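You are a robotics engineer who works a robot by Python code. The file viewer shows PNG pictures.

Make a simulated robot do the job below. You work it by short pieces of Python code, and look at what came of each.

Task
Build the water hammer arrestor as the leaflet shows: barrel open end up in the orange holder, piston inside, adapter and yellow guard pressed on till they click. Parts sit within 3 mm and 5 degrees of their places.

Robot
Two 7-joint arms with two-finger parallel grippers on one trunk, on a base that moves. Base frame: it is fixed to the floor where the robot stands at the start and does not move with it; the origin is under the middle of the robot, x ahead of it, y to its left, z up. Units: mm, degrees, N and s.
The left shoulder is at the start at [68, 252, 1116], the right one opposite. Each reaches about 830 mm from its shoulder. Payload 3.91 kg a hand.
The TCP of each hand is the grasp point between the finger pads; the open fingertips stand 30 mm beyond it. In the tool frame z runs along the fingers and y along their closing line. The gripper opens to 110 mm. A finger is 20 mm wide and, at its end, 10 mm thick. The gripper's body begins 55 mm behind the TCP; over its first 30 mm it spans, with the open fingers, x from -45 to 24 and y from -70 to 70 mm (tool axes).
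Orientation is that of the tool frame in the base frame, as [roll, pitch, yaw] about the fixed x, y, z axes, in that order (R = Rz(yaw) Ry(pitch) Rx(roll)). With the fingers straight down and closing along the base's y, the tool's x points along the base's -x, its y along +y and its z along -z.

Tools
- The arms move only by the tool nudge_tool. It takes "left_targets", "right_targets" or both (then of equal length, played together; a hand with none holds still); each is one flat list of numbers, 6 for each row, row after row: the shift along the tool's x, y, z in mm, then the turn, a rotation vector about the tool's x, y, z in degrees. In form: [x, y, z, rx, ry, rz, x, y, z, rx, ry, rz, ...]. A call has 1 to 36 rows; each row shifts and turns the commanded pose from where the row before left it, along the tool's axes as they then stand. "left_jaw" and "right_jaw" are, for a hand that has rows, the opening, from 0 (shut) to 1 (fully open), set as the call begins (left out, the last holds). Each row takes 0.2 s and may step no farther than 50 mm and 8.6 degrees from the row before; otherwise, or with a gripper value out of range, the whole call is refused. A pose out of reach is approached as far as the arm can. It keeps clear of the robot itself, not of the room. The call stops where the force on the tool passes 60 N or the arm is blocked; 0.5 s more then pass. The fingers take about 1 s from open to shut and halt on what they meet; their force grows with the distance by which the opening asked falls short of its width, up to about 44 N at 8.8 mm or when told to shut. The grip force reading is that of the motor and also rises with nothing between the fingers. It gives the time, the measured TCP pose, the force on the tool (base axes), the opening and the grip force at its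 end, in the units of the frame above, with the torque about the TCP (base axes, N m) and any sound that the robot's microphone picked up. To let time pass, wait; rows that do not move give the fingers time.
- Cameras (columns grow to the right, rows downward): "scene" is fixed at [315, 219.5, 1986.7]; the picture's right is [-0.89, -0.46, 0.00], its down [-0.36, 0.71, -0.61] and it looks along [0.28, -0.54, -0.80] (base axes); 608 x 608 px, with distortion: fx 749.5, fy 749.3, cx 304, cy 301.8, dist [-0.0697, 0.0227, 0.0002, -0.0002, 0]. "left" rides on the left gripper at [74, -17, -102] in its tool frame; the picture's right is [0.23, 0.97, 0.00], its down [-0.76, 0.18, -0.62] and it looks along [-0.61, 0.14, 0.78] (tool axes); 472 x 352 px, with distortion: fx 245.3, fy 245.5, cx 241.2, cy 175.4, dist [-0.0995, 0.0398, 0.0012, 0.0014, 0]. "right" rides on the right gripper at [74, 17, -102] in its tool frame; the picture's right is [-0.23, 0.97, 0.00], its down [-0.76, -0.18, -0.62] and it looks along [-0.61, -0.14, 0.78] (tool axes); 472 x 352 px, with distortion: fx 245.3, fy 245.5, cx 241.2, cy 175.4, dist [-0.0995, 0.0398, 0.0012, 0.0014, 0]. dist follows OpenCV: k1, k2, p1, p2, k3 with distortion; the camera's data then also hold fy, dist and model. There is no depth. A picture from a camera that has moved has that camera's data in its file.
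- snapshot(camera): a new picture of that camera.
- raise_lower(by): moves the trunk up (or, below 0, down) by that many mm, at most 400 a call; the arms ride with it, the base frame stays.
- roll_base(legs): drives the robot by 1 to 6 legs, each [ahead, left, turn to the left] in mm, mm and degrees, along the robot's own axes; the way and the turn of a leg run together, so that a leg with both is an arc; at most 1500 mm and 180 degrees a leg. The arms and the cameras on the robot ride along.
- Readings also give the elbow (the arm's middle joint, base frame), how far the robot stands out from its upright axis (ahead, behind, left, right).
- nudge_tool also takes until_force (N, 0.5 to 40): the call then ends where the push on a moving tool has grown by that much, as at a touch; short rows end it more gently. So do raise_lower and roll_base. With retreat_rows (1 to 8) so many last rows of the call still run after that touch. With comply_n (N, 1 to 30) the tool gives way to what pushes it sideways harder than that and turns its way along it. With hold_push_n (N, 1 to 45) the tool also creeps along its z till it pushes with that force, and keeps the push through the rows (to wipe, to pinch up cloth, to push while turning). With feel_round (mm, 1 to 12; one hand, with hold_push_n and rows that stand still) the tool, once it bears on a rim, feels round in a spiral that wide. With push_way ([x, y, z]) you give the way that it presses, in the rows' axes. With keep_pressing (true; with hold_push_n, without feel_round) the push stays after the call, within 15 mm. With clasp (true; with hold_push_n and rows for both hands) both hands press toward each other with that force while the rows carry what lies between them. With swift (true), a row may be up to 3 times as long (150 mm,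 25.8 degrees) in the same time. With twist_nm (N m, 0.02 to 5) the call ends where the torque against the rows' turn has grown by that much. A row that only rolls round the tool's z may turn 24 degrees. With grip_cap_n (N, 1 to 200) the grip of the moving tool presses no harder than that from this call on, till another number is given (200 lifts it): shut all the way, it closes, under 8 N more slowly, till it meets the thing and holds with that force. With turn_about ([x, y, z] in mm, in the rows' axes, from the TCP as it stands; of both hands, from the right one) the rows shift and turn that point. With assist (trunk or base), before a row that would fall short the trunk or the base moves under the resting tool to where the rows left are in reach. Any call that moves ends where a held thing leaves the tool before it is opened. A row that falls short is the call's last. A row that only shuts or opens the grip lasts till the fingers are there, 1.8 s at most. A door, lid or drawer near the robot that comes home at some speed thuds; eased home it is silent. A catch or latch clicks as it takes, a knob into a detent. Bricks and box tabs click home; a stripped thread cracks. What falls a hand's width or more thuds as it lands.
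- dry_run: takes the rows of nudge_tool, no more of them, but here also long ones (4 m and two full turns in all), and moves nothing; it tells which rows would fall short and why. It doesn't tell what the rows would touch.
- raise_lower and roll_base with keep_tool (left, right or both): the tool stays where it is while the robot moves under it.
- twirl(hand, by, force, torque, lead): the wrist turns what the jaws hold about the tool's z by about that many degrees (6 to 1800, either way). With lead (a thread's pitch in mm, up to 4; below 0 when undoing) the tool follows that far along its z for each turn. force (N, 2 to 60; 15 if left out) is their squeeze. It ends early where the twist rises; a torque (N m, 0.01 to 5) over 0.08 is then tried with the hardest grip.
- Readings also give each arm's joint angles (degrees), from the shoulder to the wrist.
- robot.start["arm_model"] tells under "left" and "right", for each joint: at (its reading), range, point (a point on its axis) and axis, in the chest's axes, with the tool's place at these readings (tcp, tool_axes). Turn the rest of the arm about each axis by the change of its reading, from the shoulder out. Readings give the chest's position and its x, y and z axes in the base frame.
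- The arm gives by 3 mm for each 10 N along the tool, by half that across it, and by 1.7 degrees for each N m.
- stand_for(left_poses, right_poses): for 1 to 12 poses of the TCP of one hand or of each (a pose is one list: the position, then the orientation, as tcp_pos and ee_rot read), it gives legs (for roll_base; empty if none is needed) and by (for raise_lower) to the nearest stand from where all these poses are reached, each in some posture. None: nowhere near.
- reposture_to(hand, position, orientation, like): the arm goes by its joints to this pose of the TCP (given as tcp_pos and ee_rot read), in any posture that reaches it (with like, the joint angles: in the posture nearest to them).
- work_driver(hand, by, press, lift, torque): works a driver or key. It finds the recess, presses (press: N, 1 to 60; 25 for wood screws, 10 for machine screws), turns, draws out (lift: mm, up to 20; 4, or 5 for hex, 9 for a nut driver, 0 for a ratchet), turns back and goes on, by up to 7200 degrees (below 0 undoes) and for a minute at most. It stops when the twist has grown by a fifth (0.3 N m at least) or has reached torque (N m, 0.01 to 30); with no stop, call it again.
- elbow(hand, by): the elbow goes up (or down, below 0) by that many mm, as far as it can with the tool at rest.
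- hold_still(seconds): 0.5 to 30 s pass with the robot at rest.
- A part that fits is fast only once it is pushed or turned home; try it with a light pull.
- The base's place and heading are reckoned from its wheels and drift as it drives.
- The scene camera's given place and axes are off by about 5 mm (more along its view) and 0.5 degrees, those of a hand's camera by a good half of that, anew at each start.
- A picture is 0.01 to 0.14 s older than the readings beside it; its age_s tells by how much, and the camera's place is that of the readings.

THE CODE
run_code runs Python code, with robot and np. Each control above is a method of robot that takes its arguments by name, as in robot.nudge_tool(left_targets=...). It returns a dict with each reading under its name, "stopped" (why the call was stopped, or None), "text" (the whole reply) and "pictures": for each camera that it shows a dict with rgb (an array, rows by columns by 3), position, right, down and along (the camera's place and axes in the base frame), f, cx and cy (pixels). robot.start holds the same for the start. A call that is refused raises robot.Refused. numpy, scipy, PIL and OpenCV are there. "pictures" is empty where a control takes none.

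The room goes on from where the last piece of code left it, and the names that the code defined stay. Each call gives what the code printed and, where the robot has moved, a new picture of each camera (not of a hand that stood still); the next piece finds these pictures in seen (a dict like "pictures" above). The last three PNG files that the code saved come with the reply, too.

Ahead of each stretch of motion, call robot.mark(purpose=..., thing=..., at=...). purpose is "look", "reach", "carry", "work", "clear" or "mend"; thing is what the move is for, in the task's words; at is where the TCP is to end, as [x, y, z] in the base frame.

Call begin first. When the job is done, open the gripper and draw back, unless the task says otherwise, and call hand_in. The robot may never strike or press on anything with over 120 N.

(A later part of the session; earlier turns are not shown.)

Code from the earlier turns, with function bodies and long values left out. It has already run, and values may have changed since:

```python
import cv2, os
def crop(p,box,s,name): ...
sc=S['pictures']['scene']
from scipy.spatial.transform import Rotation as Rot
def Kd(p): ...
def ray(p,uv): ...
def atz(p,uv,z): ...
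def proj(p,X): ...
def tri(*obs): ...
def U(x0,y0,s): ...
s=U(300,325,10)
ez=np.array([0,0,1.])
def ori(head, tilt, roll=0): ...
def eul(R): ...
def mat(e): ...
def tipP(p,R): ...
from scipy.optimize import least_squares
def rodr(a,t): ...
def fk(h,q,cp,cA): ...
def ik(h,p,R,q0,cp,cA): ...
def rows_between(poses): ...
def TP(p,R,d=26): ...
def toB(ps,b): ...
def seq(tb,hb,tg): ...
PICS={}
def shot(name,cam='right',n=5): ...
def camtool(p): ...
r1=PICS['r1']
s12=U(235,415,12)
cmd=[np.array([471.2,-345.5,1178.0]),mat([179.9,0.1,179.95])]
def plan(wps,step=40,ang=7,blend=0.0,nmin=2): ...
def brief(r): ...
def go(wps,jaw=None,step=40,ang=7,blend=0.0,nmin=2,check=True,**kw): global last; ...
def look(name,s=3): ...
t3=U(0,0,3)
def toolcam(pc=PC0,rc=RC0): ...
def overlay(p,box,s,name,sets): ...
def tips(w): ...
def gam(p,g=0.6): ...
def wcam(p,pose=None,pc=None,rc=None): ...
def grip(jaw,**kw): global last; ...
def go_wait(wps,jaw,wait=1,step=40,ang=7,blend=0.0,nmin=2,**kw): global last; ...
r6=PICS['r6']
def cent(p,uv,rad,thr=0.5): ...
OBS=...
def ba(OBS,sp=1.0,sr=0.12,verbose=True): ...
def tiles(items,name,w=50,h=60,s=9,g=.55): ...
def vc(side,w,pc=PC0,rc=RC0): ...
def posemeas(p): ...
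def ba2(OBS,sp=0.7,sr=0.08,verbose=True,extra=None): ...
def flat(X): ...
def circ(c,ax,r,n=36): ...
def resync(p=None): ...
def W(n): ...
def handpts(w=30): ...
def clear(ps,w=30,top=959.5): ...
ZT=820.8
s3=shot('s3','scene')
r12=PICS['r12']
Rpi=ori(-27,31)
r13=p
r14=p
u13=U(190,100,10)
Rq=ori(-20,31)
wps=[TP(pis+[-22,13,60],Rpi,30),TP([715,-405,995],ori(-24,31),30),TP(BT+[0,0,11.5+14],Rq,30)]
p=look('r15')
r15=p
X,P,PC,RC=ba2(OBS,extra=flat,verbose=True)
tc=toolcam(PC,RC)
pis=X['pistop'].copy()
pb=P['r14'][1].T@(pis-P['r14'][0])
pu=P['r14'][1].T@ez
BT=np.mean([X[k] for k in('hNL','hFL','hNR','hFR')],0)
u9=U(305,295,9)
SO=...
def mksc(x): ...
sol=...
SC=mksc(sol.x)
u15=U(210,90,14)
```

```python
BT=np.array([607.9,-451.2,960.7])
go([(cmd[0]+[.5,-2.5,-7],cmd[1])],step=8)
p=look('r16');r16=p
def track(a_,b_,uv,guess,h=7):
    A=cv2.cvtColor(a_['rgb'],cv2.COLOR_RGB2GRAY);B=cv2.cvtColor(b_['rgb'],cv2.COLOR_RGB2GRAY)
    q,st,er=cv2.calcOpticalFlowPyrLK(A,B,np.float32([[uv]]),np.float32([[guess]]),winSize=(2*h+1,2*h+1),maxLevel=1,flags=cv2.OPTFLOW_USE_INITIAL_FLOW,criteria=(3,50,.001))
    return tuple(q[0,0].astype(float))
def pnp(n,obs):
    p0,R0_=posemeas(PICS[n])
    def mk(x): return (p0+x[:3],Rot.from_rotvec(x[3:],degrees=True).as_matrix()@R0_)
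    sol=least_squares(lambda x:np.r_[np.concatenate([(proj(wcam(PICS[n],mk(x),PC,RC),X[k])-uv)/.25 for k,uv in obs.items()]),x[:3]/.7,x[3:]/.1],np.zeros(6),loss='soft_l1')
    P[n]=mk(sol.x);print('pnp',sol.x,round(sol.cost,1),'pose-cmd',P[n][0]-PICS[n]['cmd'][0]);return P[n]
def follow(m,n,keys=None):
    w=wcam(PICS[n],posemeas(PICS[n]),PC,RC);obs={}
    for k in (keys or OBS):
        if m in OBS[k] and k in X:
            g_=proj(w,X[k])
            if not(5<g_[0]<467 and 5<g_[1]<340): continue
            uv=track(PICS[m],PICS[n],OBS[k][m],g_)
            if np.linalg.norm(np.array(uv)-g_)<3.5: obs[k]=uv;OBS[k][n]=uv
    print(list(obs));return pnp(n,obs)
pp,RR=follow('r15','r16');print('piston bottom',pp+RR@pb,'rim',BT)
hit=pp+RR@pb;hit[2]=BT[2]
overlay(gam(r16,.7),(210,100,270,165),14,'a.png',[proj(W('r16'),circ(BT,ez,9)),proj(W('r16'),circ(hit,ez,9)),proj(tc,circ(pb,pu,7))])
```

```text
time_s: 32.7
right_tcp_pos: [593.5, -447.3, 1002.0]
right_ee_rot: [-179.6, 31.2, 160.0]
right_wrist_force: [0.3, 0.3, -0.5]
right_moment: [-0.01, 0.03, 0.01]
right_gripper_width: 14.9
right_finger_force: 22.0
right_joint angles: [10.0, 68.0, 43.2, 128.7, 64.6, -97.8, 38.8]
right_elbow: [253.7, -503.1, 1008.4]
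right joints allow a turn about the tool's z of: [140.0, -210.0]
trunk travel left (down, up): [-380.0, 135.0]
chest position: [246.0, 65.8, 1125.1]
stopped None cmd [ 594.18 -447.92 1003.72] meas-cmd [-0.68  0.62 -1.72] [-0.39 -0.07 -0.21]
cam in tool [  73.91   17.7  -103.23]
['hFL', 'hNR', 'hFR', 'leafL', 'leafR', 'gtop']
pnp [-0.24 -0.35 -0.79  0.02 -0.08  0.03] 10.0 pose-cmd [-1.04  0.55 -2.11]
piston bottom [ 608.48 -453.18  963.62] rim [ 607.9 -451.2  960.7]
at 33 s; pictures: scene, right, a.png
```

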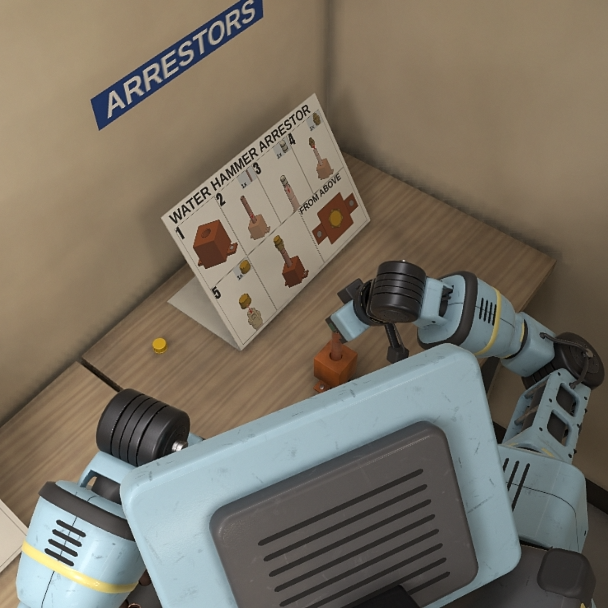

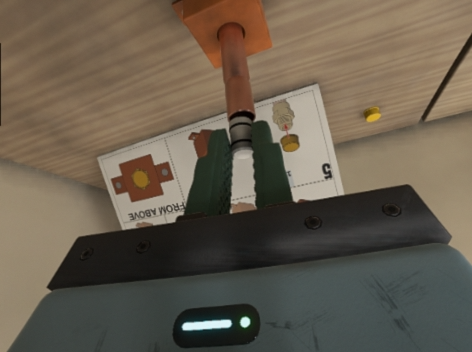

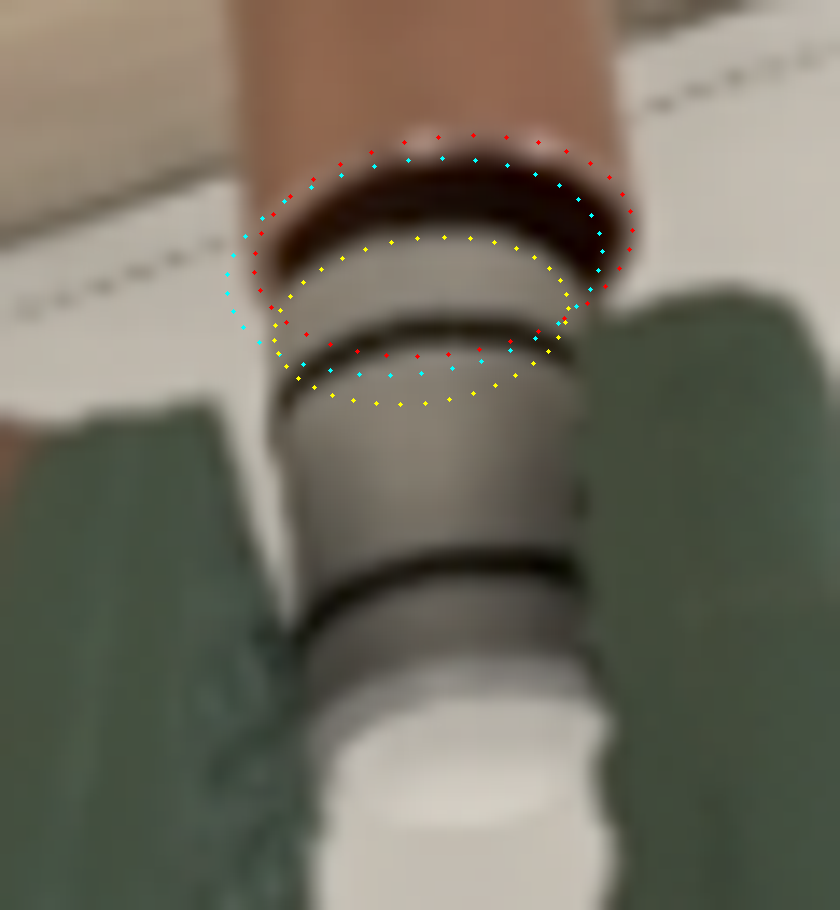

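```python
go([(cmd[0]+[-.4,1.4,-2.0],cmd[1])],step=8)
def chk(m,n,r_=7):
    p=look(n);pp,RR=follow(m,n);b_=pp+RR@pb;print('part bottom',b_,'rim',BT,'diff',b_-BT)
    hit=b_.copy();hit[2]=BT[2]
    overlay(gam(p,.7),(210,100,270,165),14,'a.png',[proj(W(n),circ(BT,ez,9)),proj(W(n),circ(hit,ez,9)),proj(tc,circ(pb,pu,r_))])
chk('r16','r17')
```

```text
time_s: 33.3
right_tcp_pos: [593.9, -445.2, 1000.2]
right_ee_rot: [-179.7, 31.1, 160.0]
right_wrist_force: [0.9, -0.4, 0.7]
right_moment: [0.01, -0.01, -0.03]
right_gripper_width: 14.9
right_finger_force: 21.6
right_joint angles: [10.0, 68.0, 42.8, 129.1, 64.4, -97.6, 39.2]
right_elbow: [253.7, -503.1, 1008.4]
right joints allow a turn about the tool's z of: [140.0, -210.0]
trunk travel left (down, up): [-380.0, 135.0]
chest position: [246.1, 65.8, 1125.1]
stopped None cmd [ 593.78 -446.52 1001.72] meas-cmd [ 0.12  1.32 -1.52] [-0.28 -0.01 -0.15]
cam in tool [  74.23   16.29 -103.37]
['hFL', 'hNR', 'hFR', 'leafL', 'leafR', 'gtop']
pnp [ 0.37  0.34 -0.48 -0.01 -0.15  0.04] 8.2 pose-cmd [-0.09  1.26 -1.64]
part bottom [ 608.99 -451.04  962.08] rim [ 607.9 -451.2  960.7] diff [1.09 0.16 1.38]
at 33 s; pictures: scene, a.png
```

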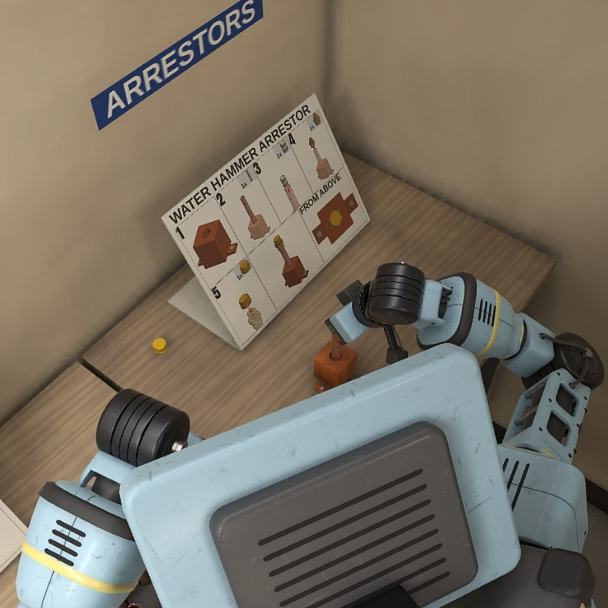

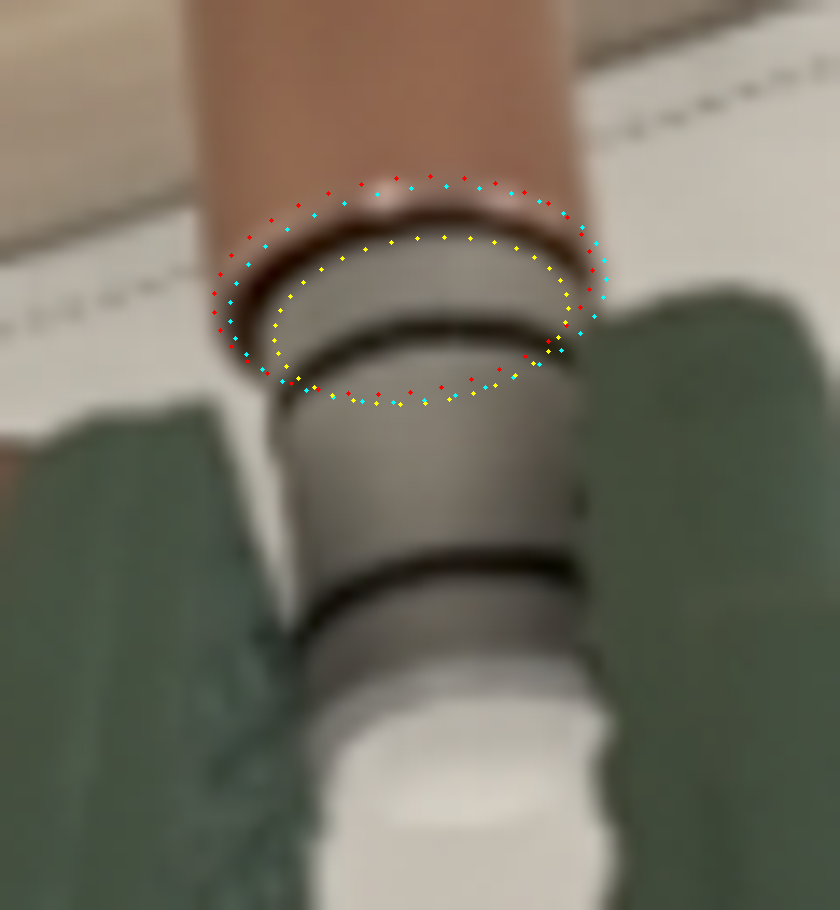

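```python
go([(cmd[0]+[-.6,-.3,-1.0],cmd[1]),(cmd[0]+[-.6,-.3,-10.3],cmd[1])],step=1.6,until_force=5)
chk('r17','r18')
```

```text
time_s: 35.1
right_tcp_pos: [592.1, -445.4, 990.5]
right_ee_rot: [-179.7, 31.1, 160.0]
right_wrist_force: [-0.5, -0.2, 0.1]
right_moment: [0.0, 0.0, 0.02]
right_gripper_width: 14.9
right_finger_force: 22.1
right_joint angles: [9.2, 66.7, 42.4, 129.4, 63.0, -96.8, 38.7]
right_elbow: [247.1, -500.0, 1000.9]
right joints allow a turn about the tool's z of: [140.0, -210.0]
trunk travel left (down, up): [-380.0, 135.0]
chest position: [246.0, 65.9, 1125.1]
stopped None cmd [ 593.18 -446.82  991.42] meas-cmd [-1.08  1.42 -0.92] [-0.28 -0.01 -0.15]
cam in tool [  74.59   17.07 -102.08]
['hNR', 'hFR', 'leafL', 'leafR', 'gtop']
pnp [ 0.96 -0.2   0.41 -0.03 -0.1   0.07] 7.0 pose-cmd [-0.34  1.18 -0.75]
part bottom [ 608.17 -451.4   952.67] rim [ 607.9 -451.2  960.7] diff [ 0.27 -0.2  -8.03]
at 35 s; pictures: scene, right, a.png
```

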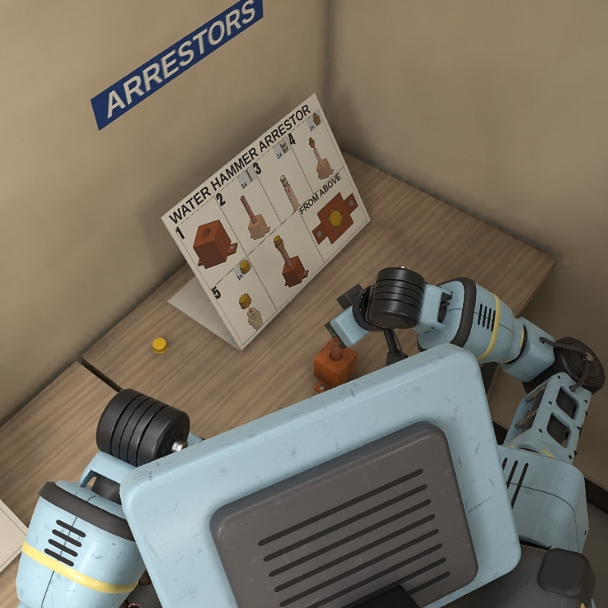

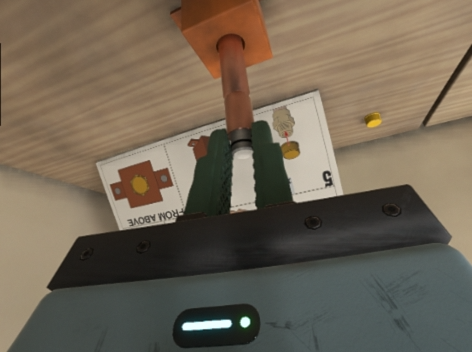

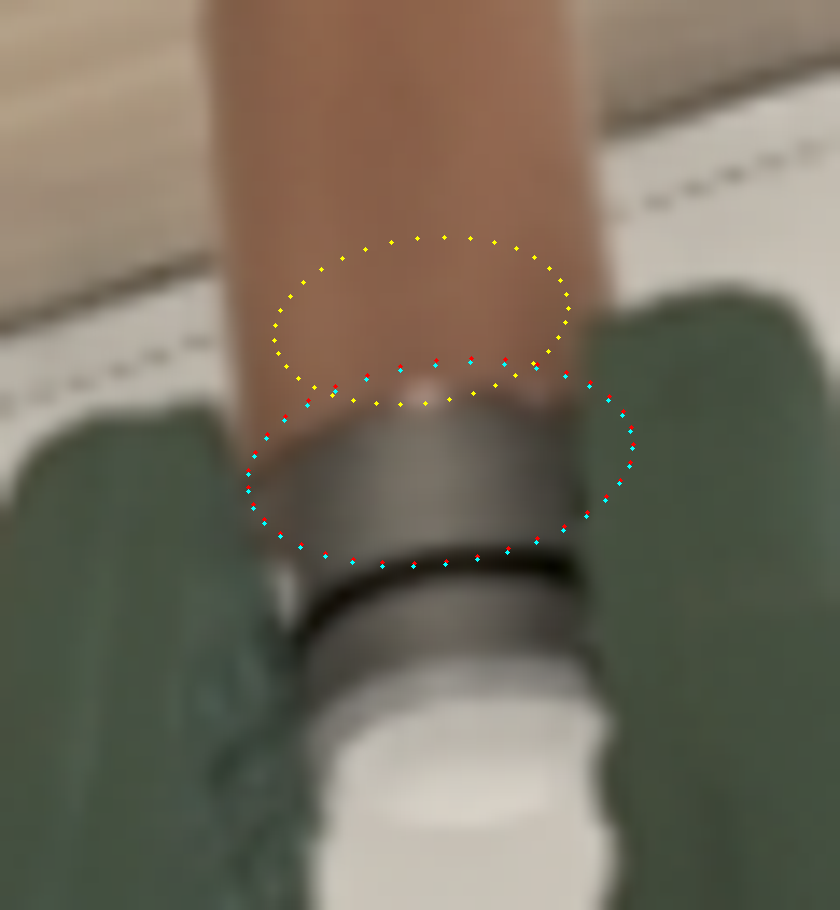

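```python
robot.mark(purpose='clear',thing='piston',at=list(map(float,cmd[0])))
grip(46)
p=look('r19');r19=p;crop(gam(p,.6),(200,100,280,170),12,'a.png')
tiles([(r1,182,72),(r6,10,34)],'b.png',w=58,h=48,s=12,g=.7)
```

```text
time_s: 35.9
right_tcp_pos: [593.1, -446.4, 989.0]
right_ee_rot: [-179.7, 31.1, 160.0]
right_wrist_force: [0.1, 0.3, -0.1]
right_mean force: [0.15, -0.28, 0.18]
right_moment: [-0.01, 0.01, 0.02]
right_gripper_width: 45.6
right_finger_force: 0.1
right_joint angles: [9.1, 66.6, 42.3, 129.5, 62.8, -96.7, 38.7]
right_elbow: [245.5, -500.1, 999.7]
right joints allow a turn about the tool's z of: [140.0, -210.0]
trunk travel left (down, up): [-380.0, 135.0]
chest position: [246.1, 65.8, 1125.1]
cam in tool [  74.22   17.39 -102.09]
at 36 s; pictures: scene, right, a.png, b.png
```

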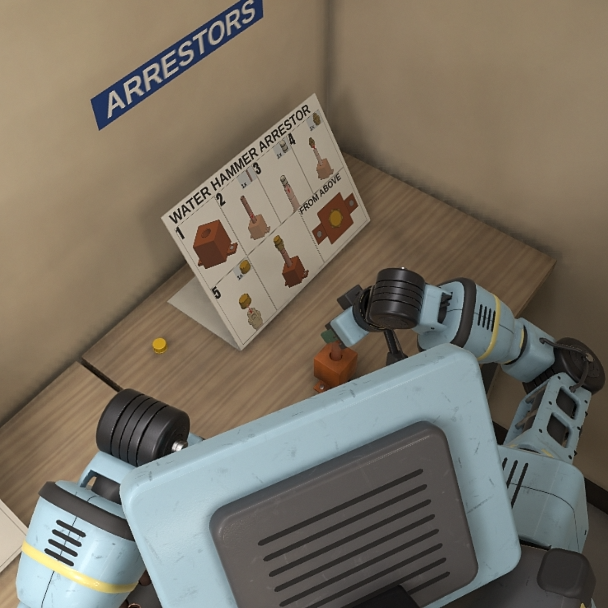

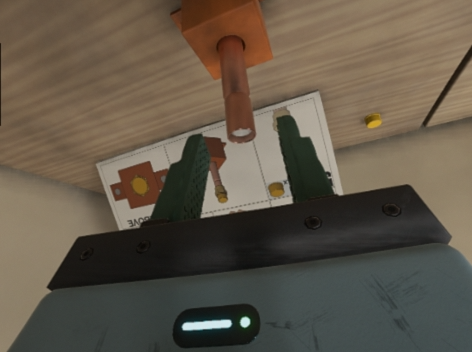

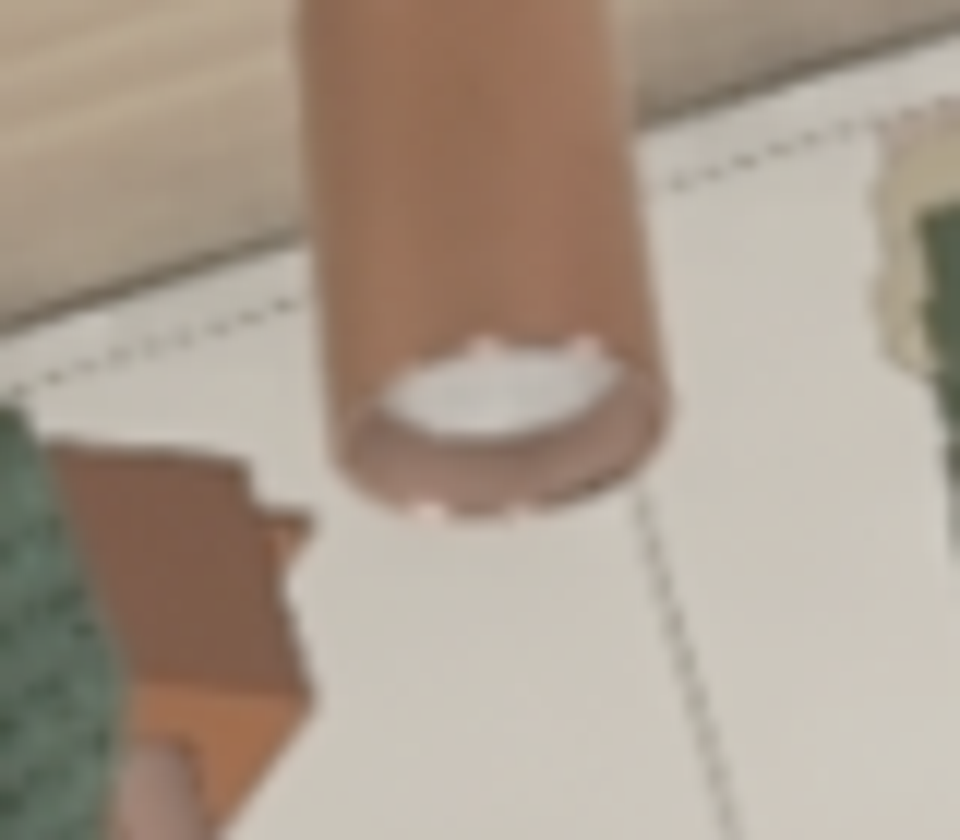

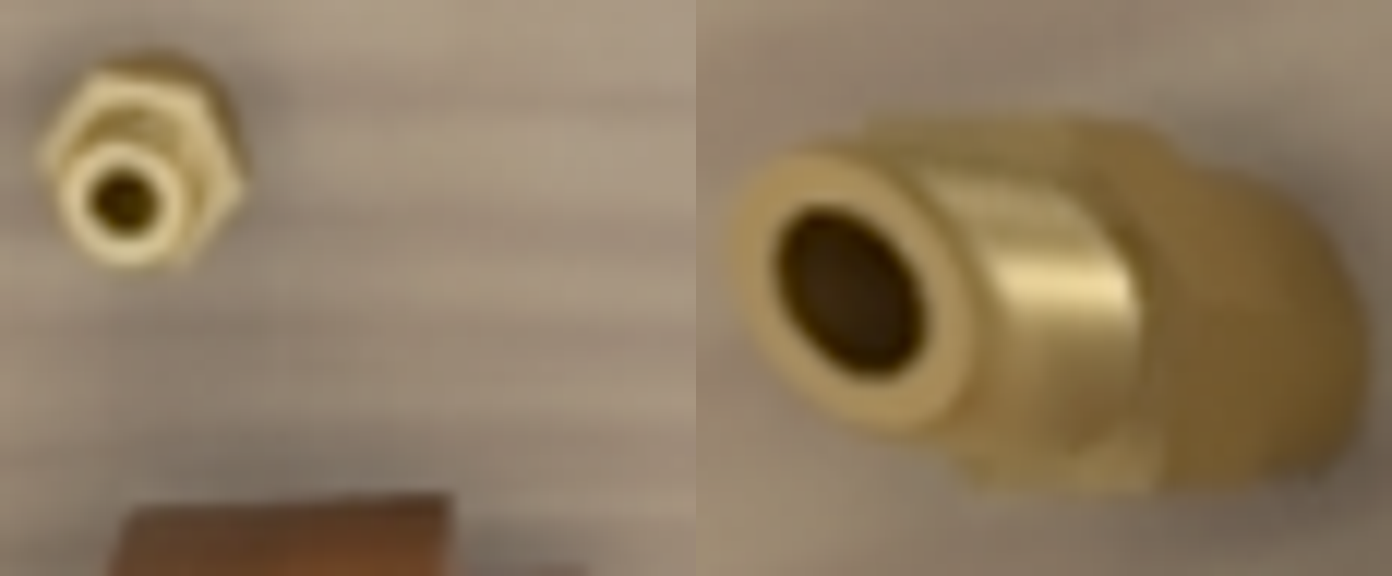

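```python
ua=U(182,72,12);ad=X['adtop'].copy()
V=np.array([atz(W('r1'),ua(*u),844) for u in[(95,70),(200,92),(247,188),(187,270),(38,160)]])
d=V-ad;print(d,np.linalg.norm(d[:,:2],axis=1),np.degrees(np.arctan2(d[:,1],d[:,0]))%60)
va=np.mean(np.degrees(np.arctan2(d[:,1],d[:,0]))%60)
def hexa(c,va,r_=15):
    t=np.radians(va+60*np.arange(7));v=np.array(c)+r_*np.c_[np.cos(t),np.sin(t),0*t]
    return np.concatenate([np.linspace(v[i],v[i+1],6) for i in range(6)])
ad[2]=ZT
for n,box,f in(('r6',(5,30,80,90),'a.png'),('r2',(0,25,60,85),'b.png')):
    w=W(n);overlay(gam(PICS[n],.6),box,14,f,[proj(w,circ(ad,ez,12)),proj(w,hexa(ad+[0,0,15],va)),proj(w,hexa(ad+[0,0,23],va)),proj(w,circ(ad+[0,0,35],ez,9.5))])
```

```text
[[-16.29  -1.03 -11.92]
 [ -9.43  13.07 -11.92]
 [  6.03  15.34 -11.92]
 [ 15.99   2.34 -11.92]
 [ -5.66 -14.   -11.92]] [16.32 16.12 16.48 16.16 15.1 ] [3.6  5.82 8.54 8.34 7.98]
at 36 s; pictures: a.png, b.png
```

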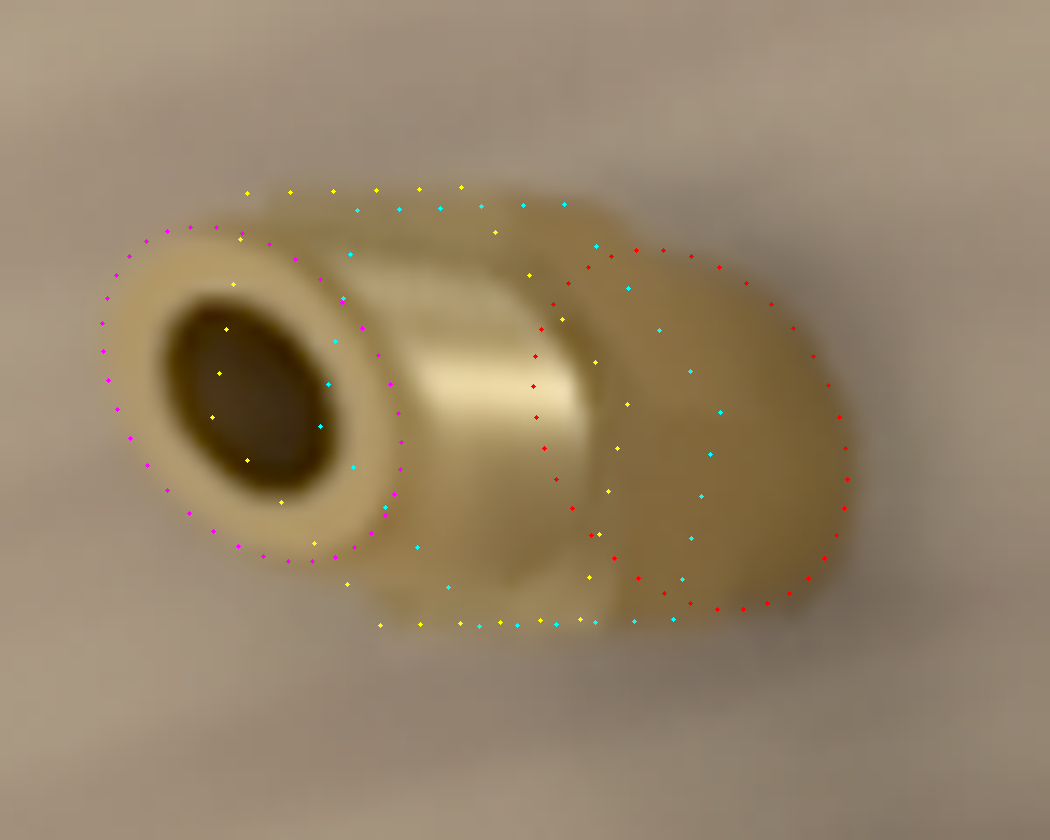

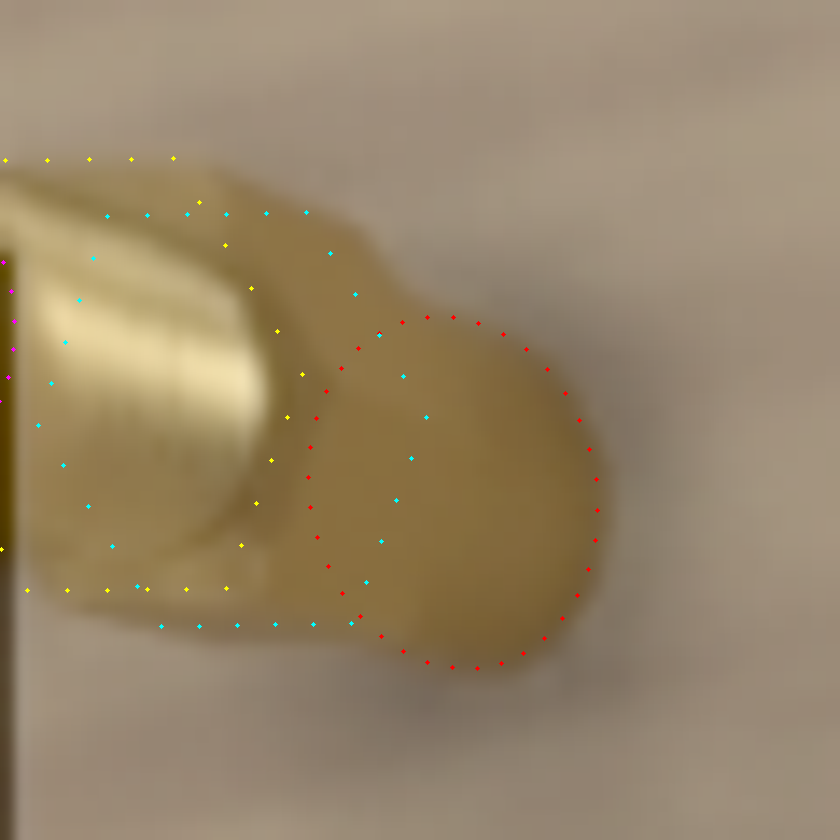

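```python
pp,RR=follow('r18','r19')
print('rim',atz(W('r19'),U(200,100,12)(503,430),BT[2]))
cmd[0]=pp.copy();cmd[1]=RR.copy()
Ra=ori(7,0)
wps=[TP([548,-443,950],ori(-7,15),30),TP(ad+[0,0,9+40],Ra,30)]
clear(plan(wps,blend=.7,step=30),w=46)
print(robot.dry_run(right_targets=rows_between([tuple(cmd)]+wps+[TP(ad+[0,0,9],Ra,30),TP(ad+[0,0,160],Ra,30),TP(BT+[0,0,30],ori(-10.8,0),30),TP(BT+[0,0,-8],ori(-10.8,0),30)]))['text'])
robot.mark(purpose='reach',thing='adapter',at=list(map(float,TP(ad+[0,0,9],Ra,30)[0])))
go(wps,blend=.7,step=30)
p=look('r20');r20=p
```

```text
['hNR', 'hFR', 'leafL', 'leafR', 'gtop']
pnp [-0.12  0.71  0.43  0.02 -0.09  0.03] 6.9 pose-cmd [-0.22  1.17 -2.13]
rim [ 608.87 -451.59  960.7 ]
[ 586. -445.  988.] barrel 24 leaflet 213 table 136
[ 573. -444.  985.] barrel 25 leaflet 226 table 133
[ 557. -443.  981.] barrel 35 leaflet 240 table 129
[ 543. -443.  973.] barrel 49 leaflet 247 table 120
[ 533. -443.  954.] barrel 57 leaflet 246 table 102
[ 525. -445.  931.] barrel 47 leaflet 239 table 78
[ 519. -446.  910.] barrel 39 leaflet 234 table 59
[ 516. -446.  900.] barrel 40 leaflet 231 table 49
every row is in reach
time_s: 37.9
right_tcp_pos: [515.8, -447.5, 899.5]
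right_ee_rot: [-179.9, 0.0, -172.7]
right_wrist_force: [0.3, -0.3, 0.6]
right_moment: [0.01, 0.01, 0.02]
right_gripper_width: 45.6
right_finger_force: 0.1
right_joint angles: [-8.6, 69.0, 45.1, 122.1, 78.7, -103.7, 9.5]
right_elbow: [220.0, -504.5, 1027.3]
right joints allow a turn about the tool's z of: [160.0, -180.0]
trunk travel left (down, up): [-380.0, 135.0]
chest position: [246.2, 65.8, 1124.8]
stopped None cmd [ 515.75 -446.06  899.8 ] meas-cmd [ 0.05 -1.44 -0.3 ] [-0.1  -0.01  0.3 ]
cam in tool [  75.08   18.11 -104.23]
at 38 s; pictures: scene, right, a.png
```

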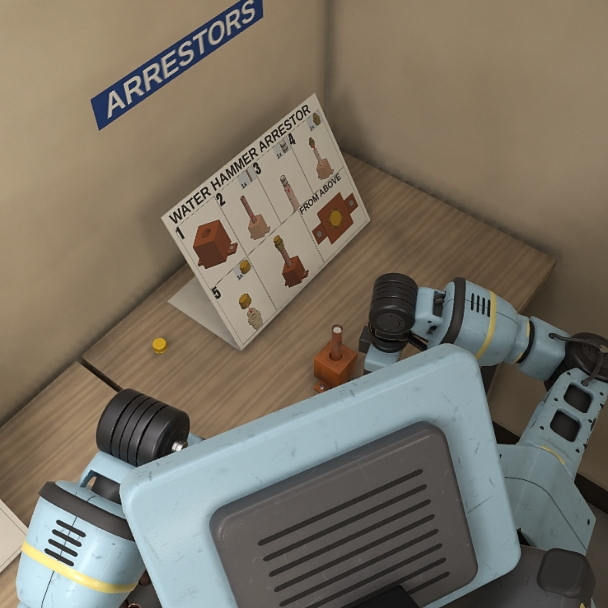

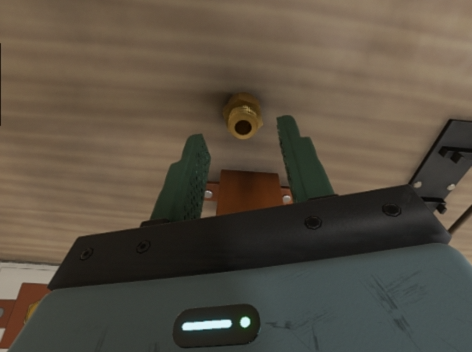

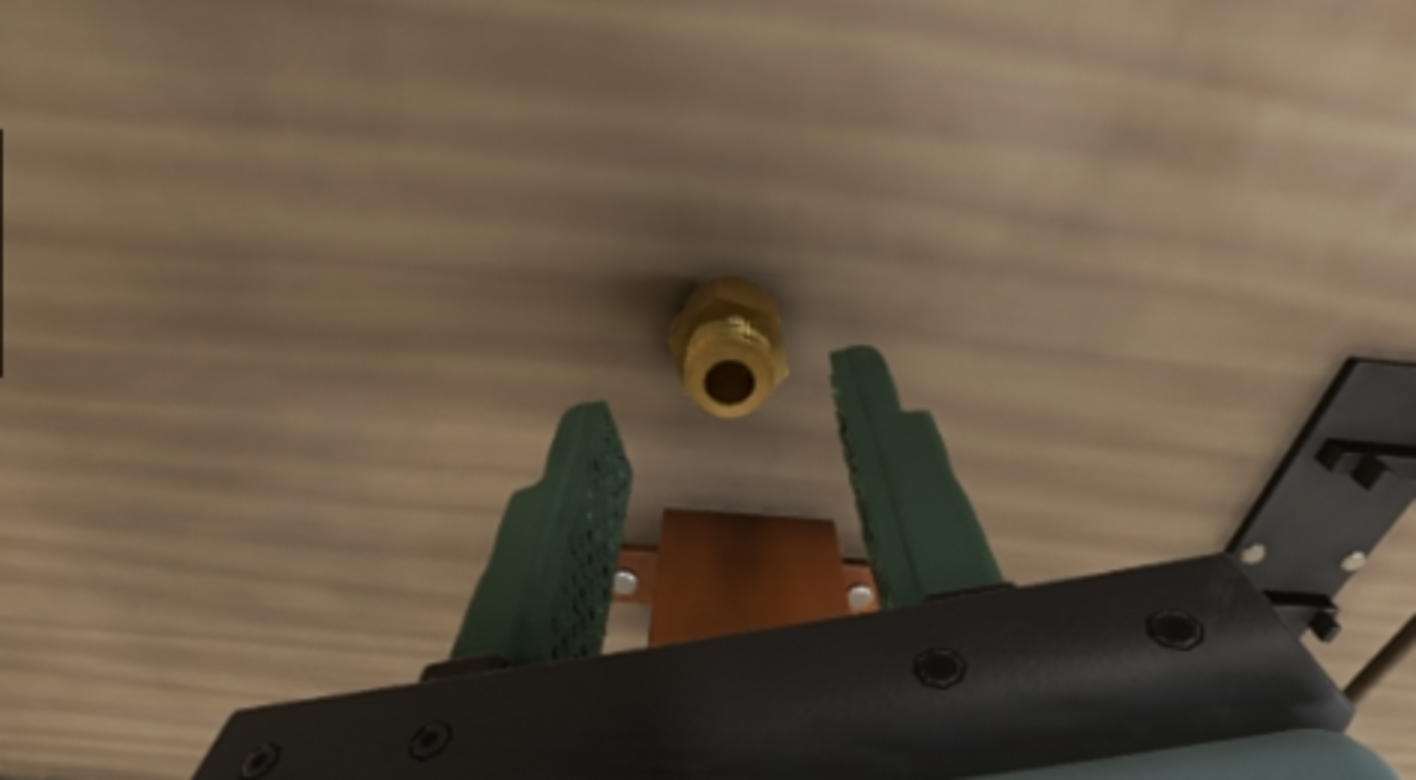

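```python
for k,uv in dict(adtop=t3(729,382),hNLb=t3(835,520),hs=t3(860,596),sL=t3(1253,554),sR=t3(1354,561),pNL=t3(1349,358)).items(): OBS[k]['r20']=uv
X,P,PC2,RC2=ba2(OBS,extra=flat,verbose=False)
PC,RC=PC2,RC2;tc=toolcam(PC,RC)
print(X['adtop'],X['hNLb'],np.mean([X[k] for k in('hNL','hFL','hNR','hFR')],0),P['r20'][0]-cmd[0])
ZT=821.0;ad=X['adtop'].copy();ad[2]=ZT
w=W('r20');overlay(gam(r20,.5),(215,85,275,145),16,'a.png',[proj(w,circ(ad,ez,12.3)),proj(w,hexa(ad+[0,0,21.5],7,15.6)),proj(w,circ(X['adtop'],ez,9.5))])
crop(gam(r20,.5),(215,85,275,145),16,'b.png')
```

```text
mount [ 2.81  0.62 -5.19 -0.04  0.05  0.02  9.71  0.93] cost 68.1
[ 515.71 -446.35  855.53] [ 586.46 -418.89  820.84] [ 608.53 -451.16  879.  ] [-0.15 -0.95  1.46]
at 38 s; pictures: a.png, b.png
```

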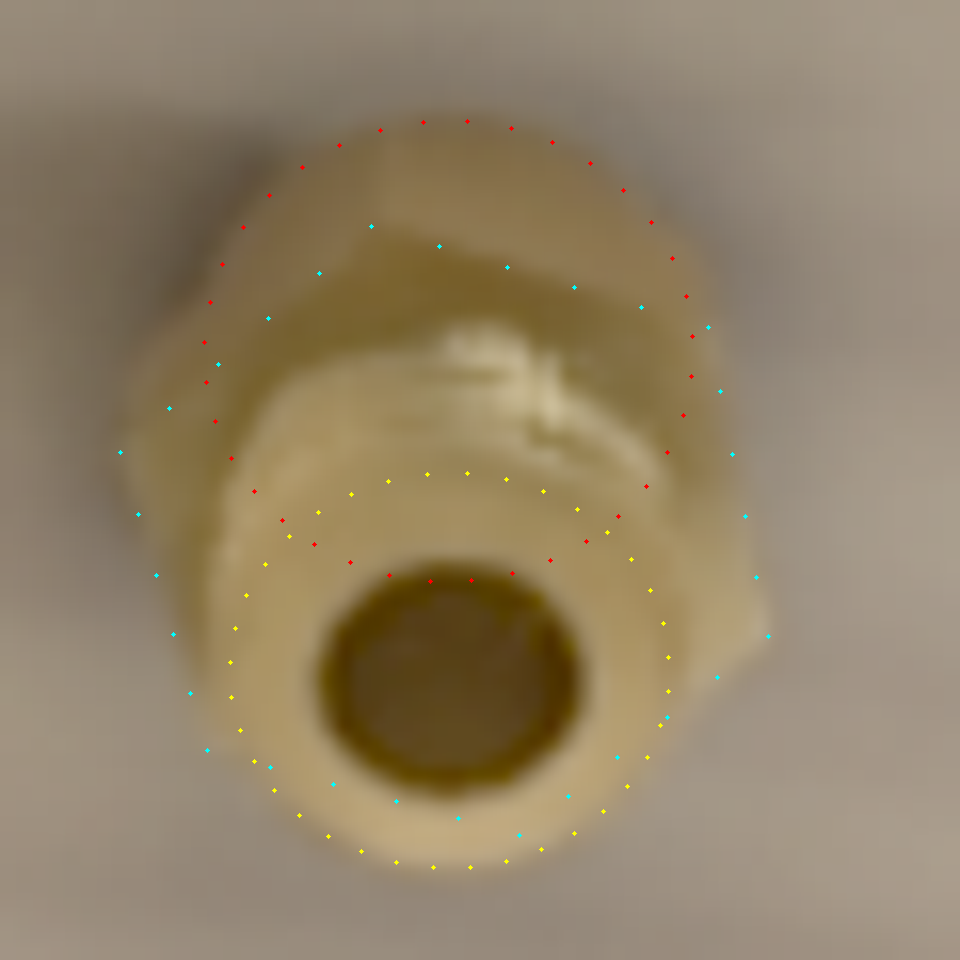

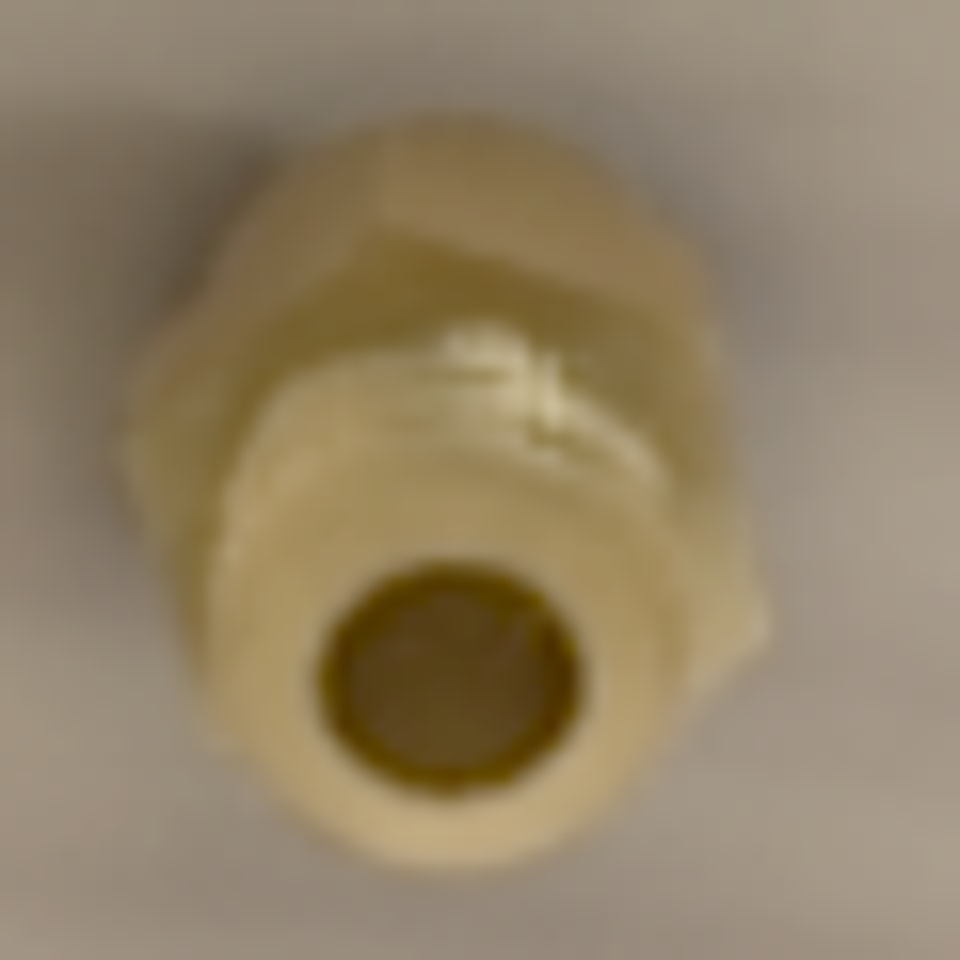

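```python
cmd[0]=cmd[0]+0.6*(P['r20'][0]-cmd[0])
go([TP(ad+[0,0,8],ori(7,0),30)],step=16)
grip(0,grip_cap_n=200)
p=look('r21');r21=p
crop(gam(r21,.5),(195,100,295,200),9,'b.png')
```

```text
time_s: 39.2
right_tcp_pos: [516.7, -446.3, 858.9]
right_ee_rot: [-179.8, 0.0, -172.8]
right_wrist_force: [0.2, -0.3, 0.4]
right_moment: [-0.03, 0.01, 0.0]
right_gripper_width: 45.6
right_finger_force: 0.0
right_joint angles: [-10.0, 67.6, 39.3, 121.1, 74.2, -97.7, 8.6]
right_elbow: [211.4, -501.2, 1014.4]
right joints allow a turn about the tool's z of: [170.0, -180.0]
trunk travel left (down, up): [-380.0, 135.0]
chest position: [246.1, 65.8, 1124.8]
stopped None cmd [ 515.71 -446.35  859.  ] meas-cmd [ 0.99  0.05 -0.1 ] [-0.2  -0.02  0.2 ]
time_s: 40.0
right_tcp_pos: [516.7, -446.4, 858.9]
right_ee_rot: [179.8, -0.1, -172.9]
right_wrist_force: [-0.2, 0.0, 0.0]
right_mean force: [0.1, -0.02, -0.04]
right_moment: [0.04, 0.0, -0.01]
right_gripper_width: 26.0
right_finger_force: 44.0
right_joint angles: [-9.9, 67.6, 39.3, 120.8, 74.5, -97.7, 8.5]
right_elbow: [211.4, -501.2, 1014.4]
right joints allow a turn about the tool's z of: [170.0, -180.0]
trunk travel left (down, up): [-380.0, 135.0]
chest position: [246.1, 65.8, 1124.8]
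cam in tool [  75.14   16.65 -102.41]
at 40 s; pictures: scene, right, a.png, b.png
```

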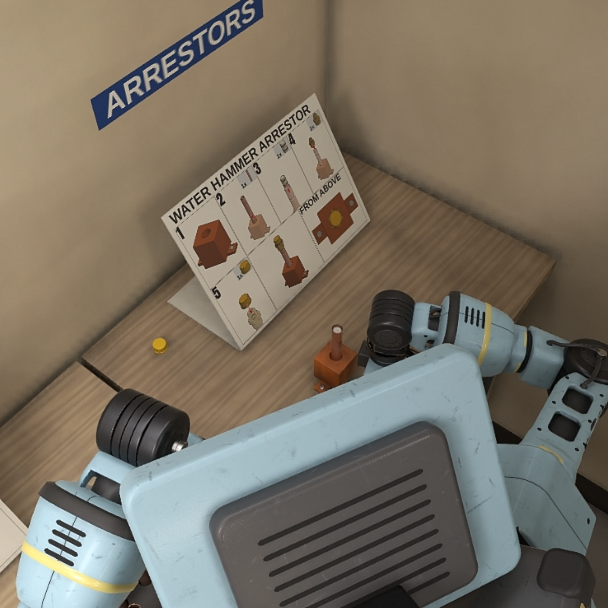

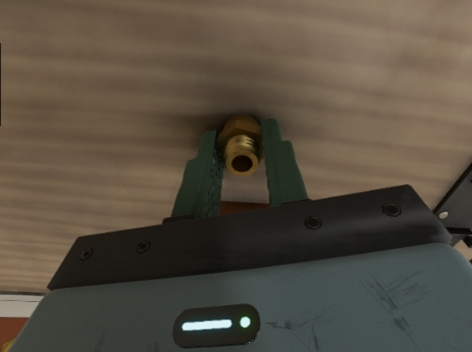

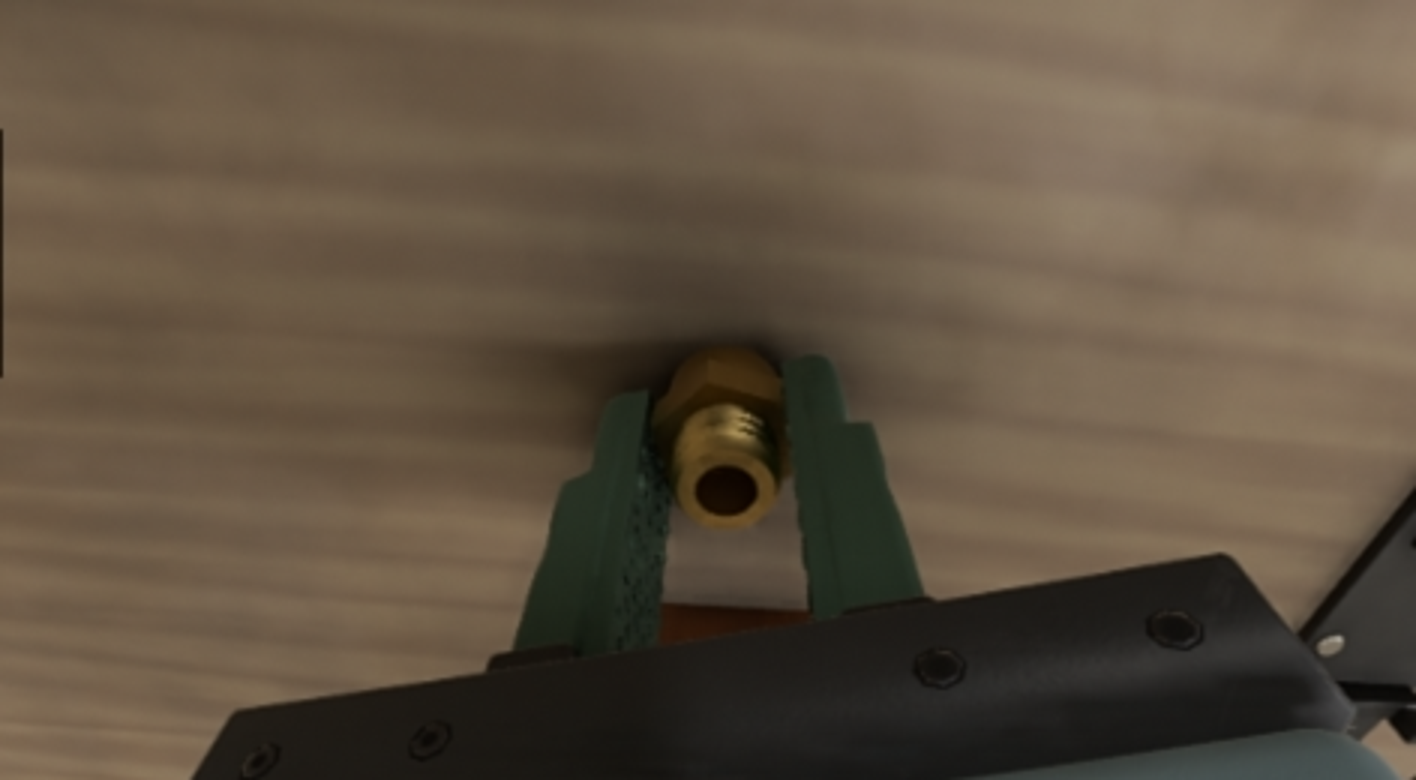

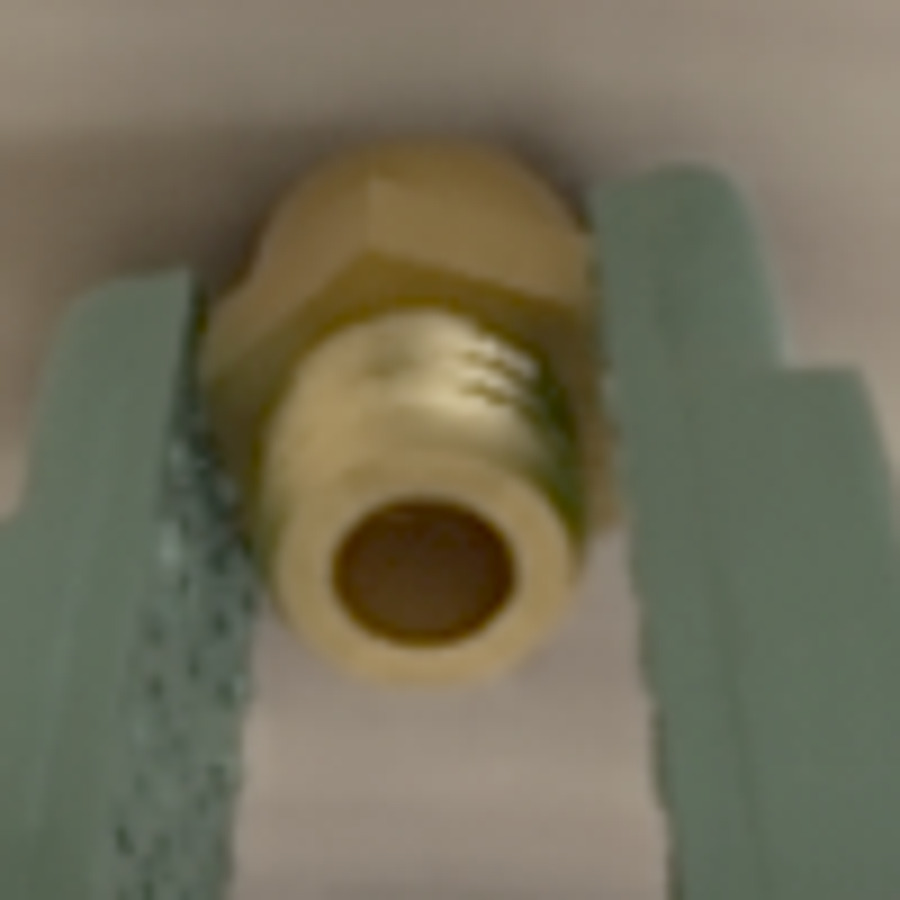

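```python
pp,RR=pnp('r21',{'sL':t3(1330,645)})
u21=U(195,100,9)
topw=atz(W('r21'),u21(424,571),855.5);pb=RR.T@(topw-[0,0,34.6]-pp);pu=RR.T@ez;print(topw,pb,pu)
overlay(gam(r21,.5),(195,100,295,200),9,'b.png',[proj(tc,circ(pb,pu,12.5)),proj(tc,circ(pb+34.6*pu,pu,5.7))])
BT=np.array([608.6,-451.6,960.7]);Rq=ori(-10.8,0)
end=(BT+[0,0,24]-Rq@pb,Rq)
wps=[TP(ad+[8,0,80],ori(3,0),38),TP([560,-449,990],ori(-6,0),38),end]
print([np.round(p_+R_@pb) for p_,R_ in plan(wps,blend=.7,step=30)])
robot.mark(purpose='carry',thing='adapter',at=list(map(float,BT-Rq@pb)))
go(wps,blend=.7,step=30)
p=look('r22');r22=p
```

```text
pnp [-0.29  0.19 -0.11 -0.    0.01  0.02] 0.2 pose-cmd [ 0.21 -0.21 -0.14]
[ 516.36 -446.53  855.5 ] [-0.48 -0.17 37.96] [ 0.  0. -1.]
[array([ 517., -446.,  834.]), array([ 520., -446.,  859.]), array([ 524., -447.,  888.]), array([ 531., -447.,  917.]), array([ 542., -448.,  945.]), array([ 555., -449.,  970.]), array([ 574., -450.,  985.]), array([ 596., -451.,  986.]), array([ 609., -452.,  985.])]
time_s: 42.2
right_tcp_pos: [606.9, -450.1, 1021.9]
right_ee_rot: [179.8, -0.1, 169.7]
right_wrist_force: [0.3, -0.5, -0.7]
right_moment: [0.01, -0.03, 0.04]
right_gripper_width: 26.0
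right_finger_force: 43.7
right_joint angles: [-2.6, 96.1, 43.2, 103.3, 98.2, -100.3, 28.2]
right_elbow: [310.6, -517.2, 1154.3]
right joints allow a turn about the tool's z of: [140.0, -200.0]
trunk travel left (down, up): [-380.0, 135.0]
chest position: [246.2, 65.8, 1124.8]
stopped None cmd [ 608.16 -451.35 1022.66] meas-cmd [-1.26  1.25 -0.76] [0.21 0.06 0.5 ]
cam in tool [  73.19   16.77 -101.91]
at 42 s; pictures: scene, right, b.png, a.png
```

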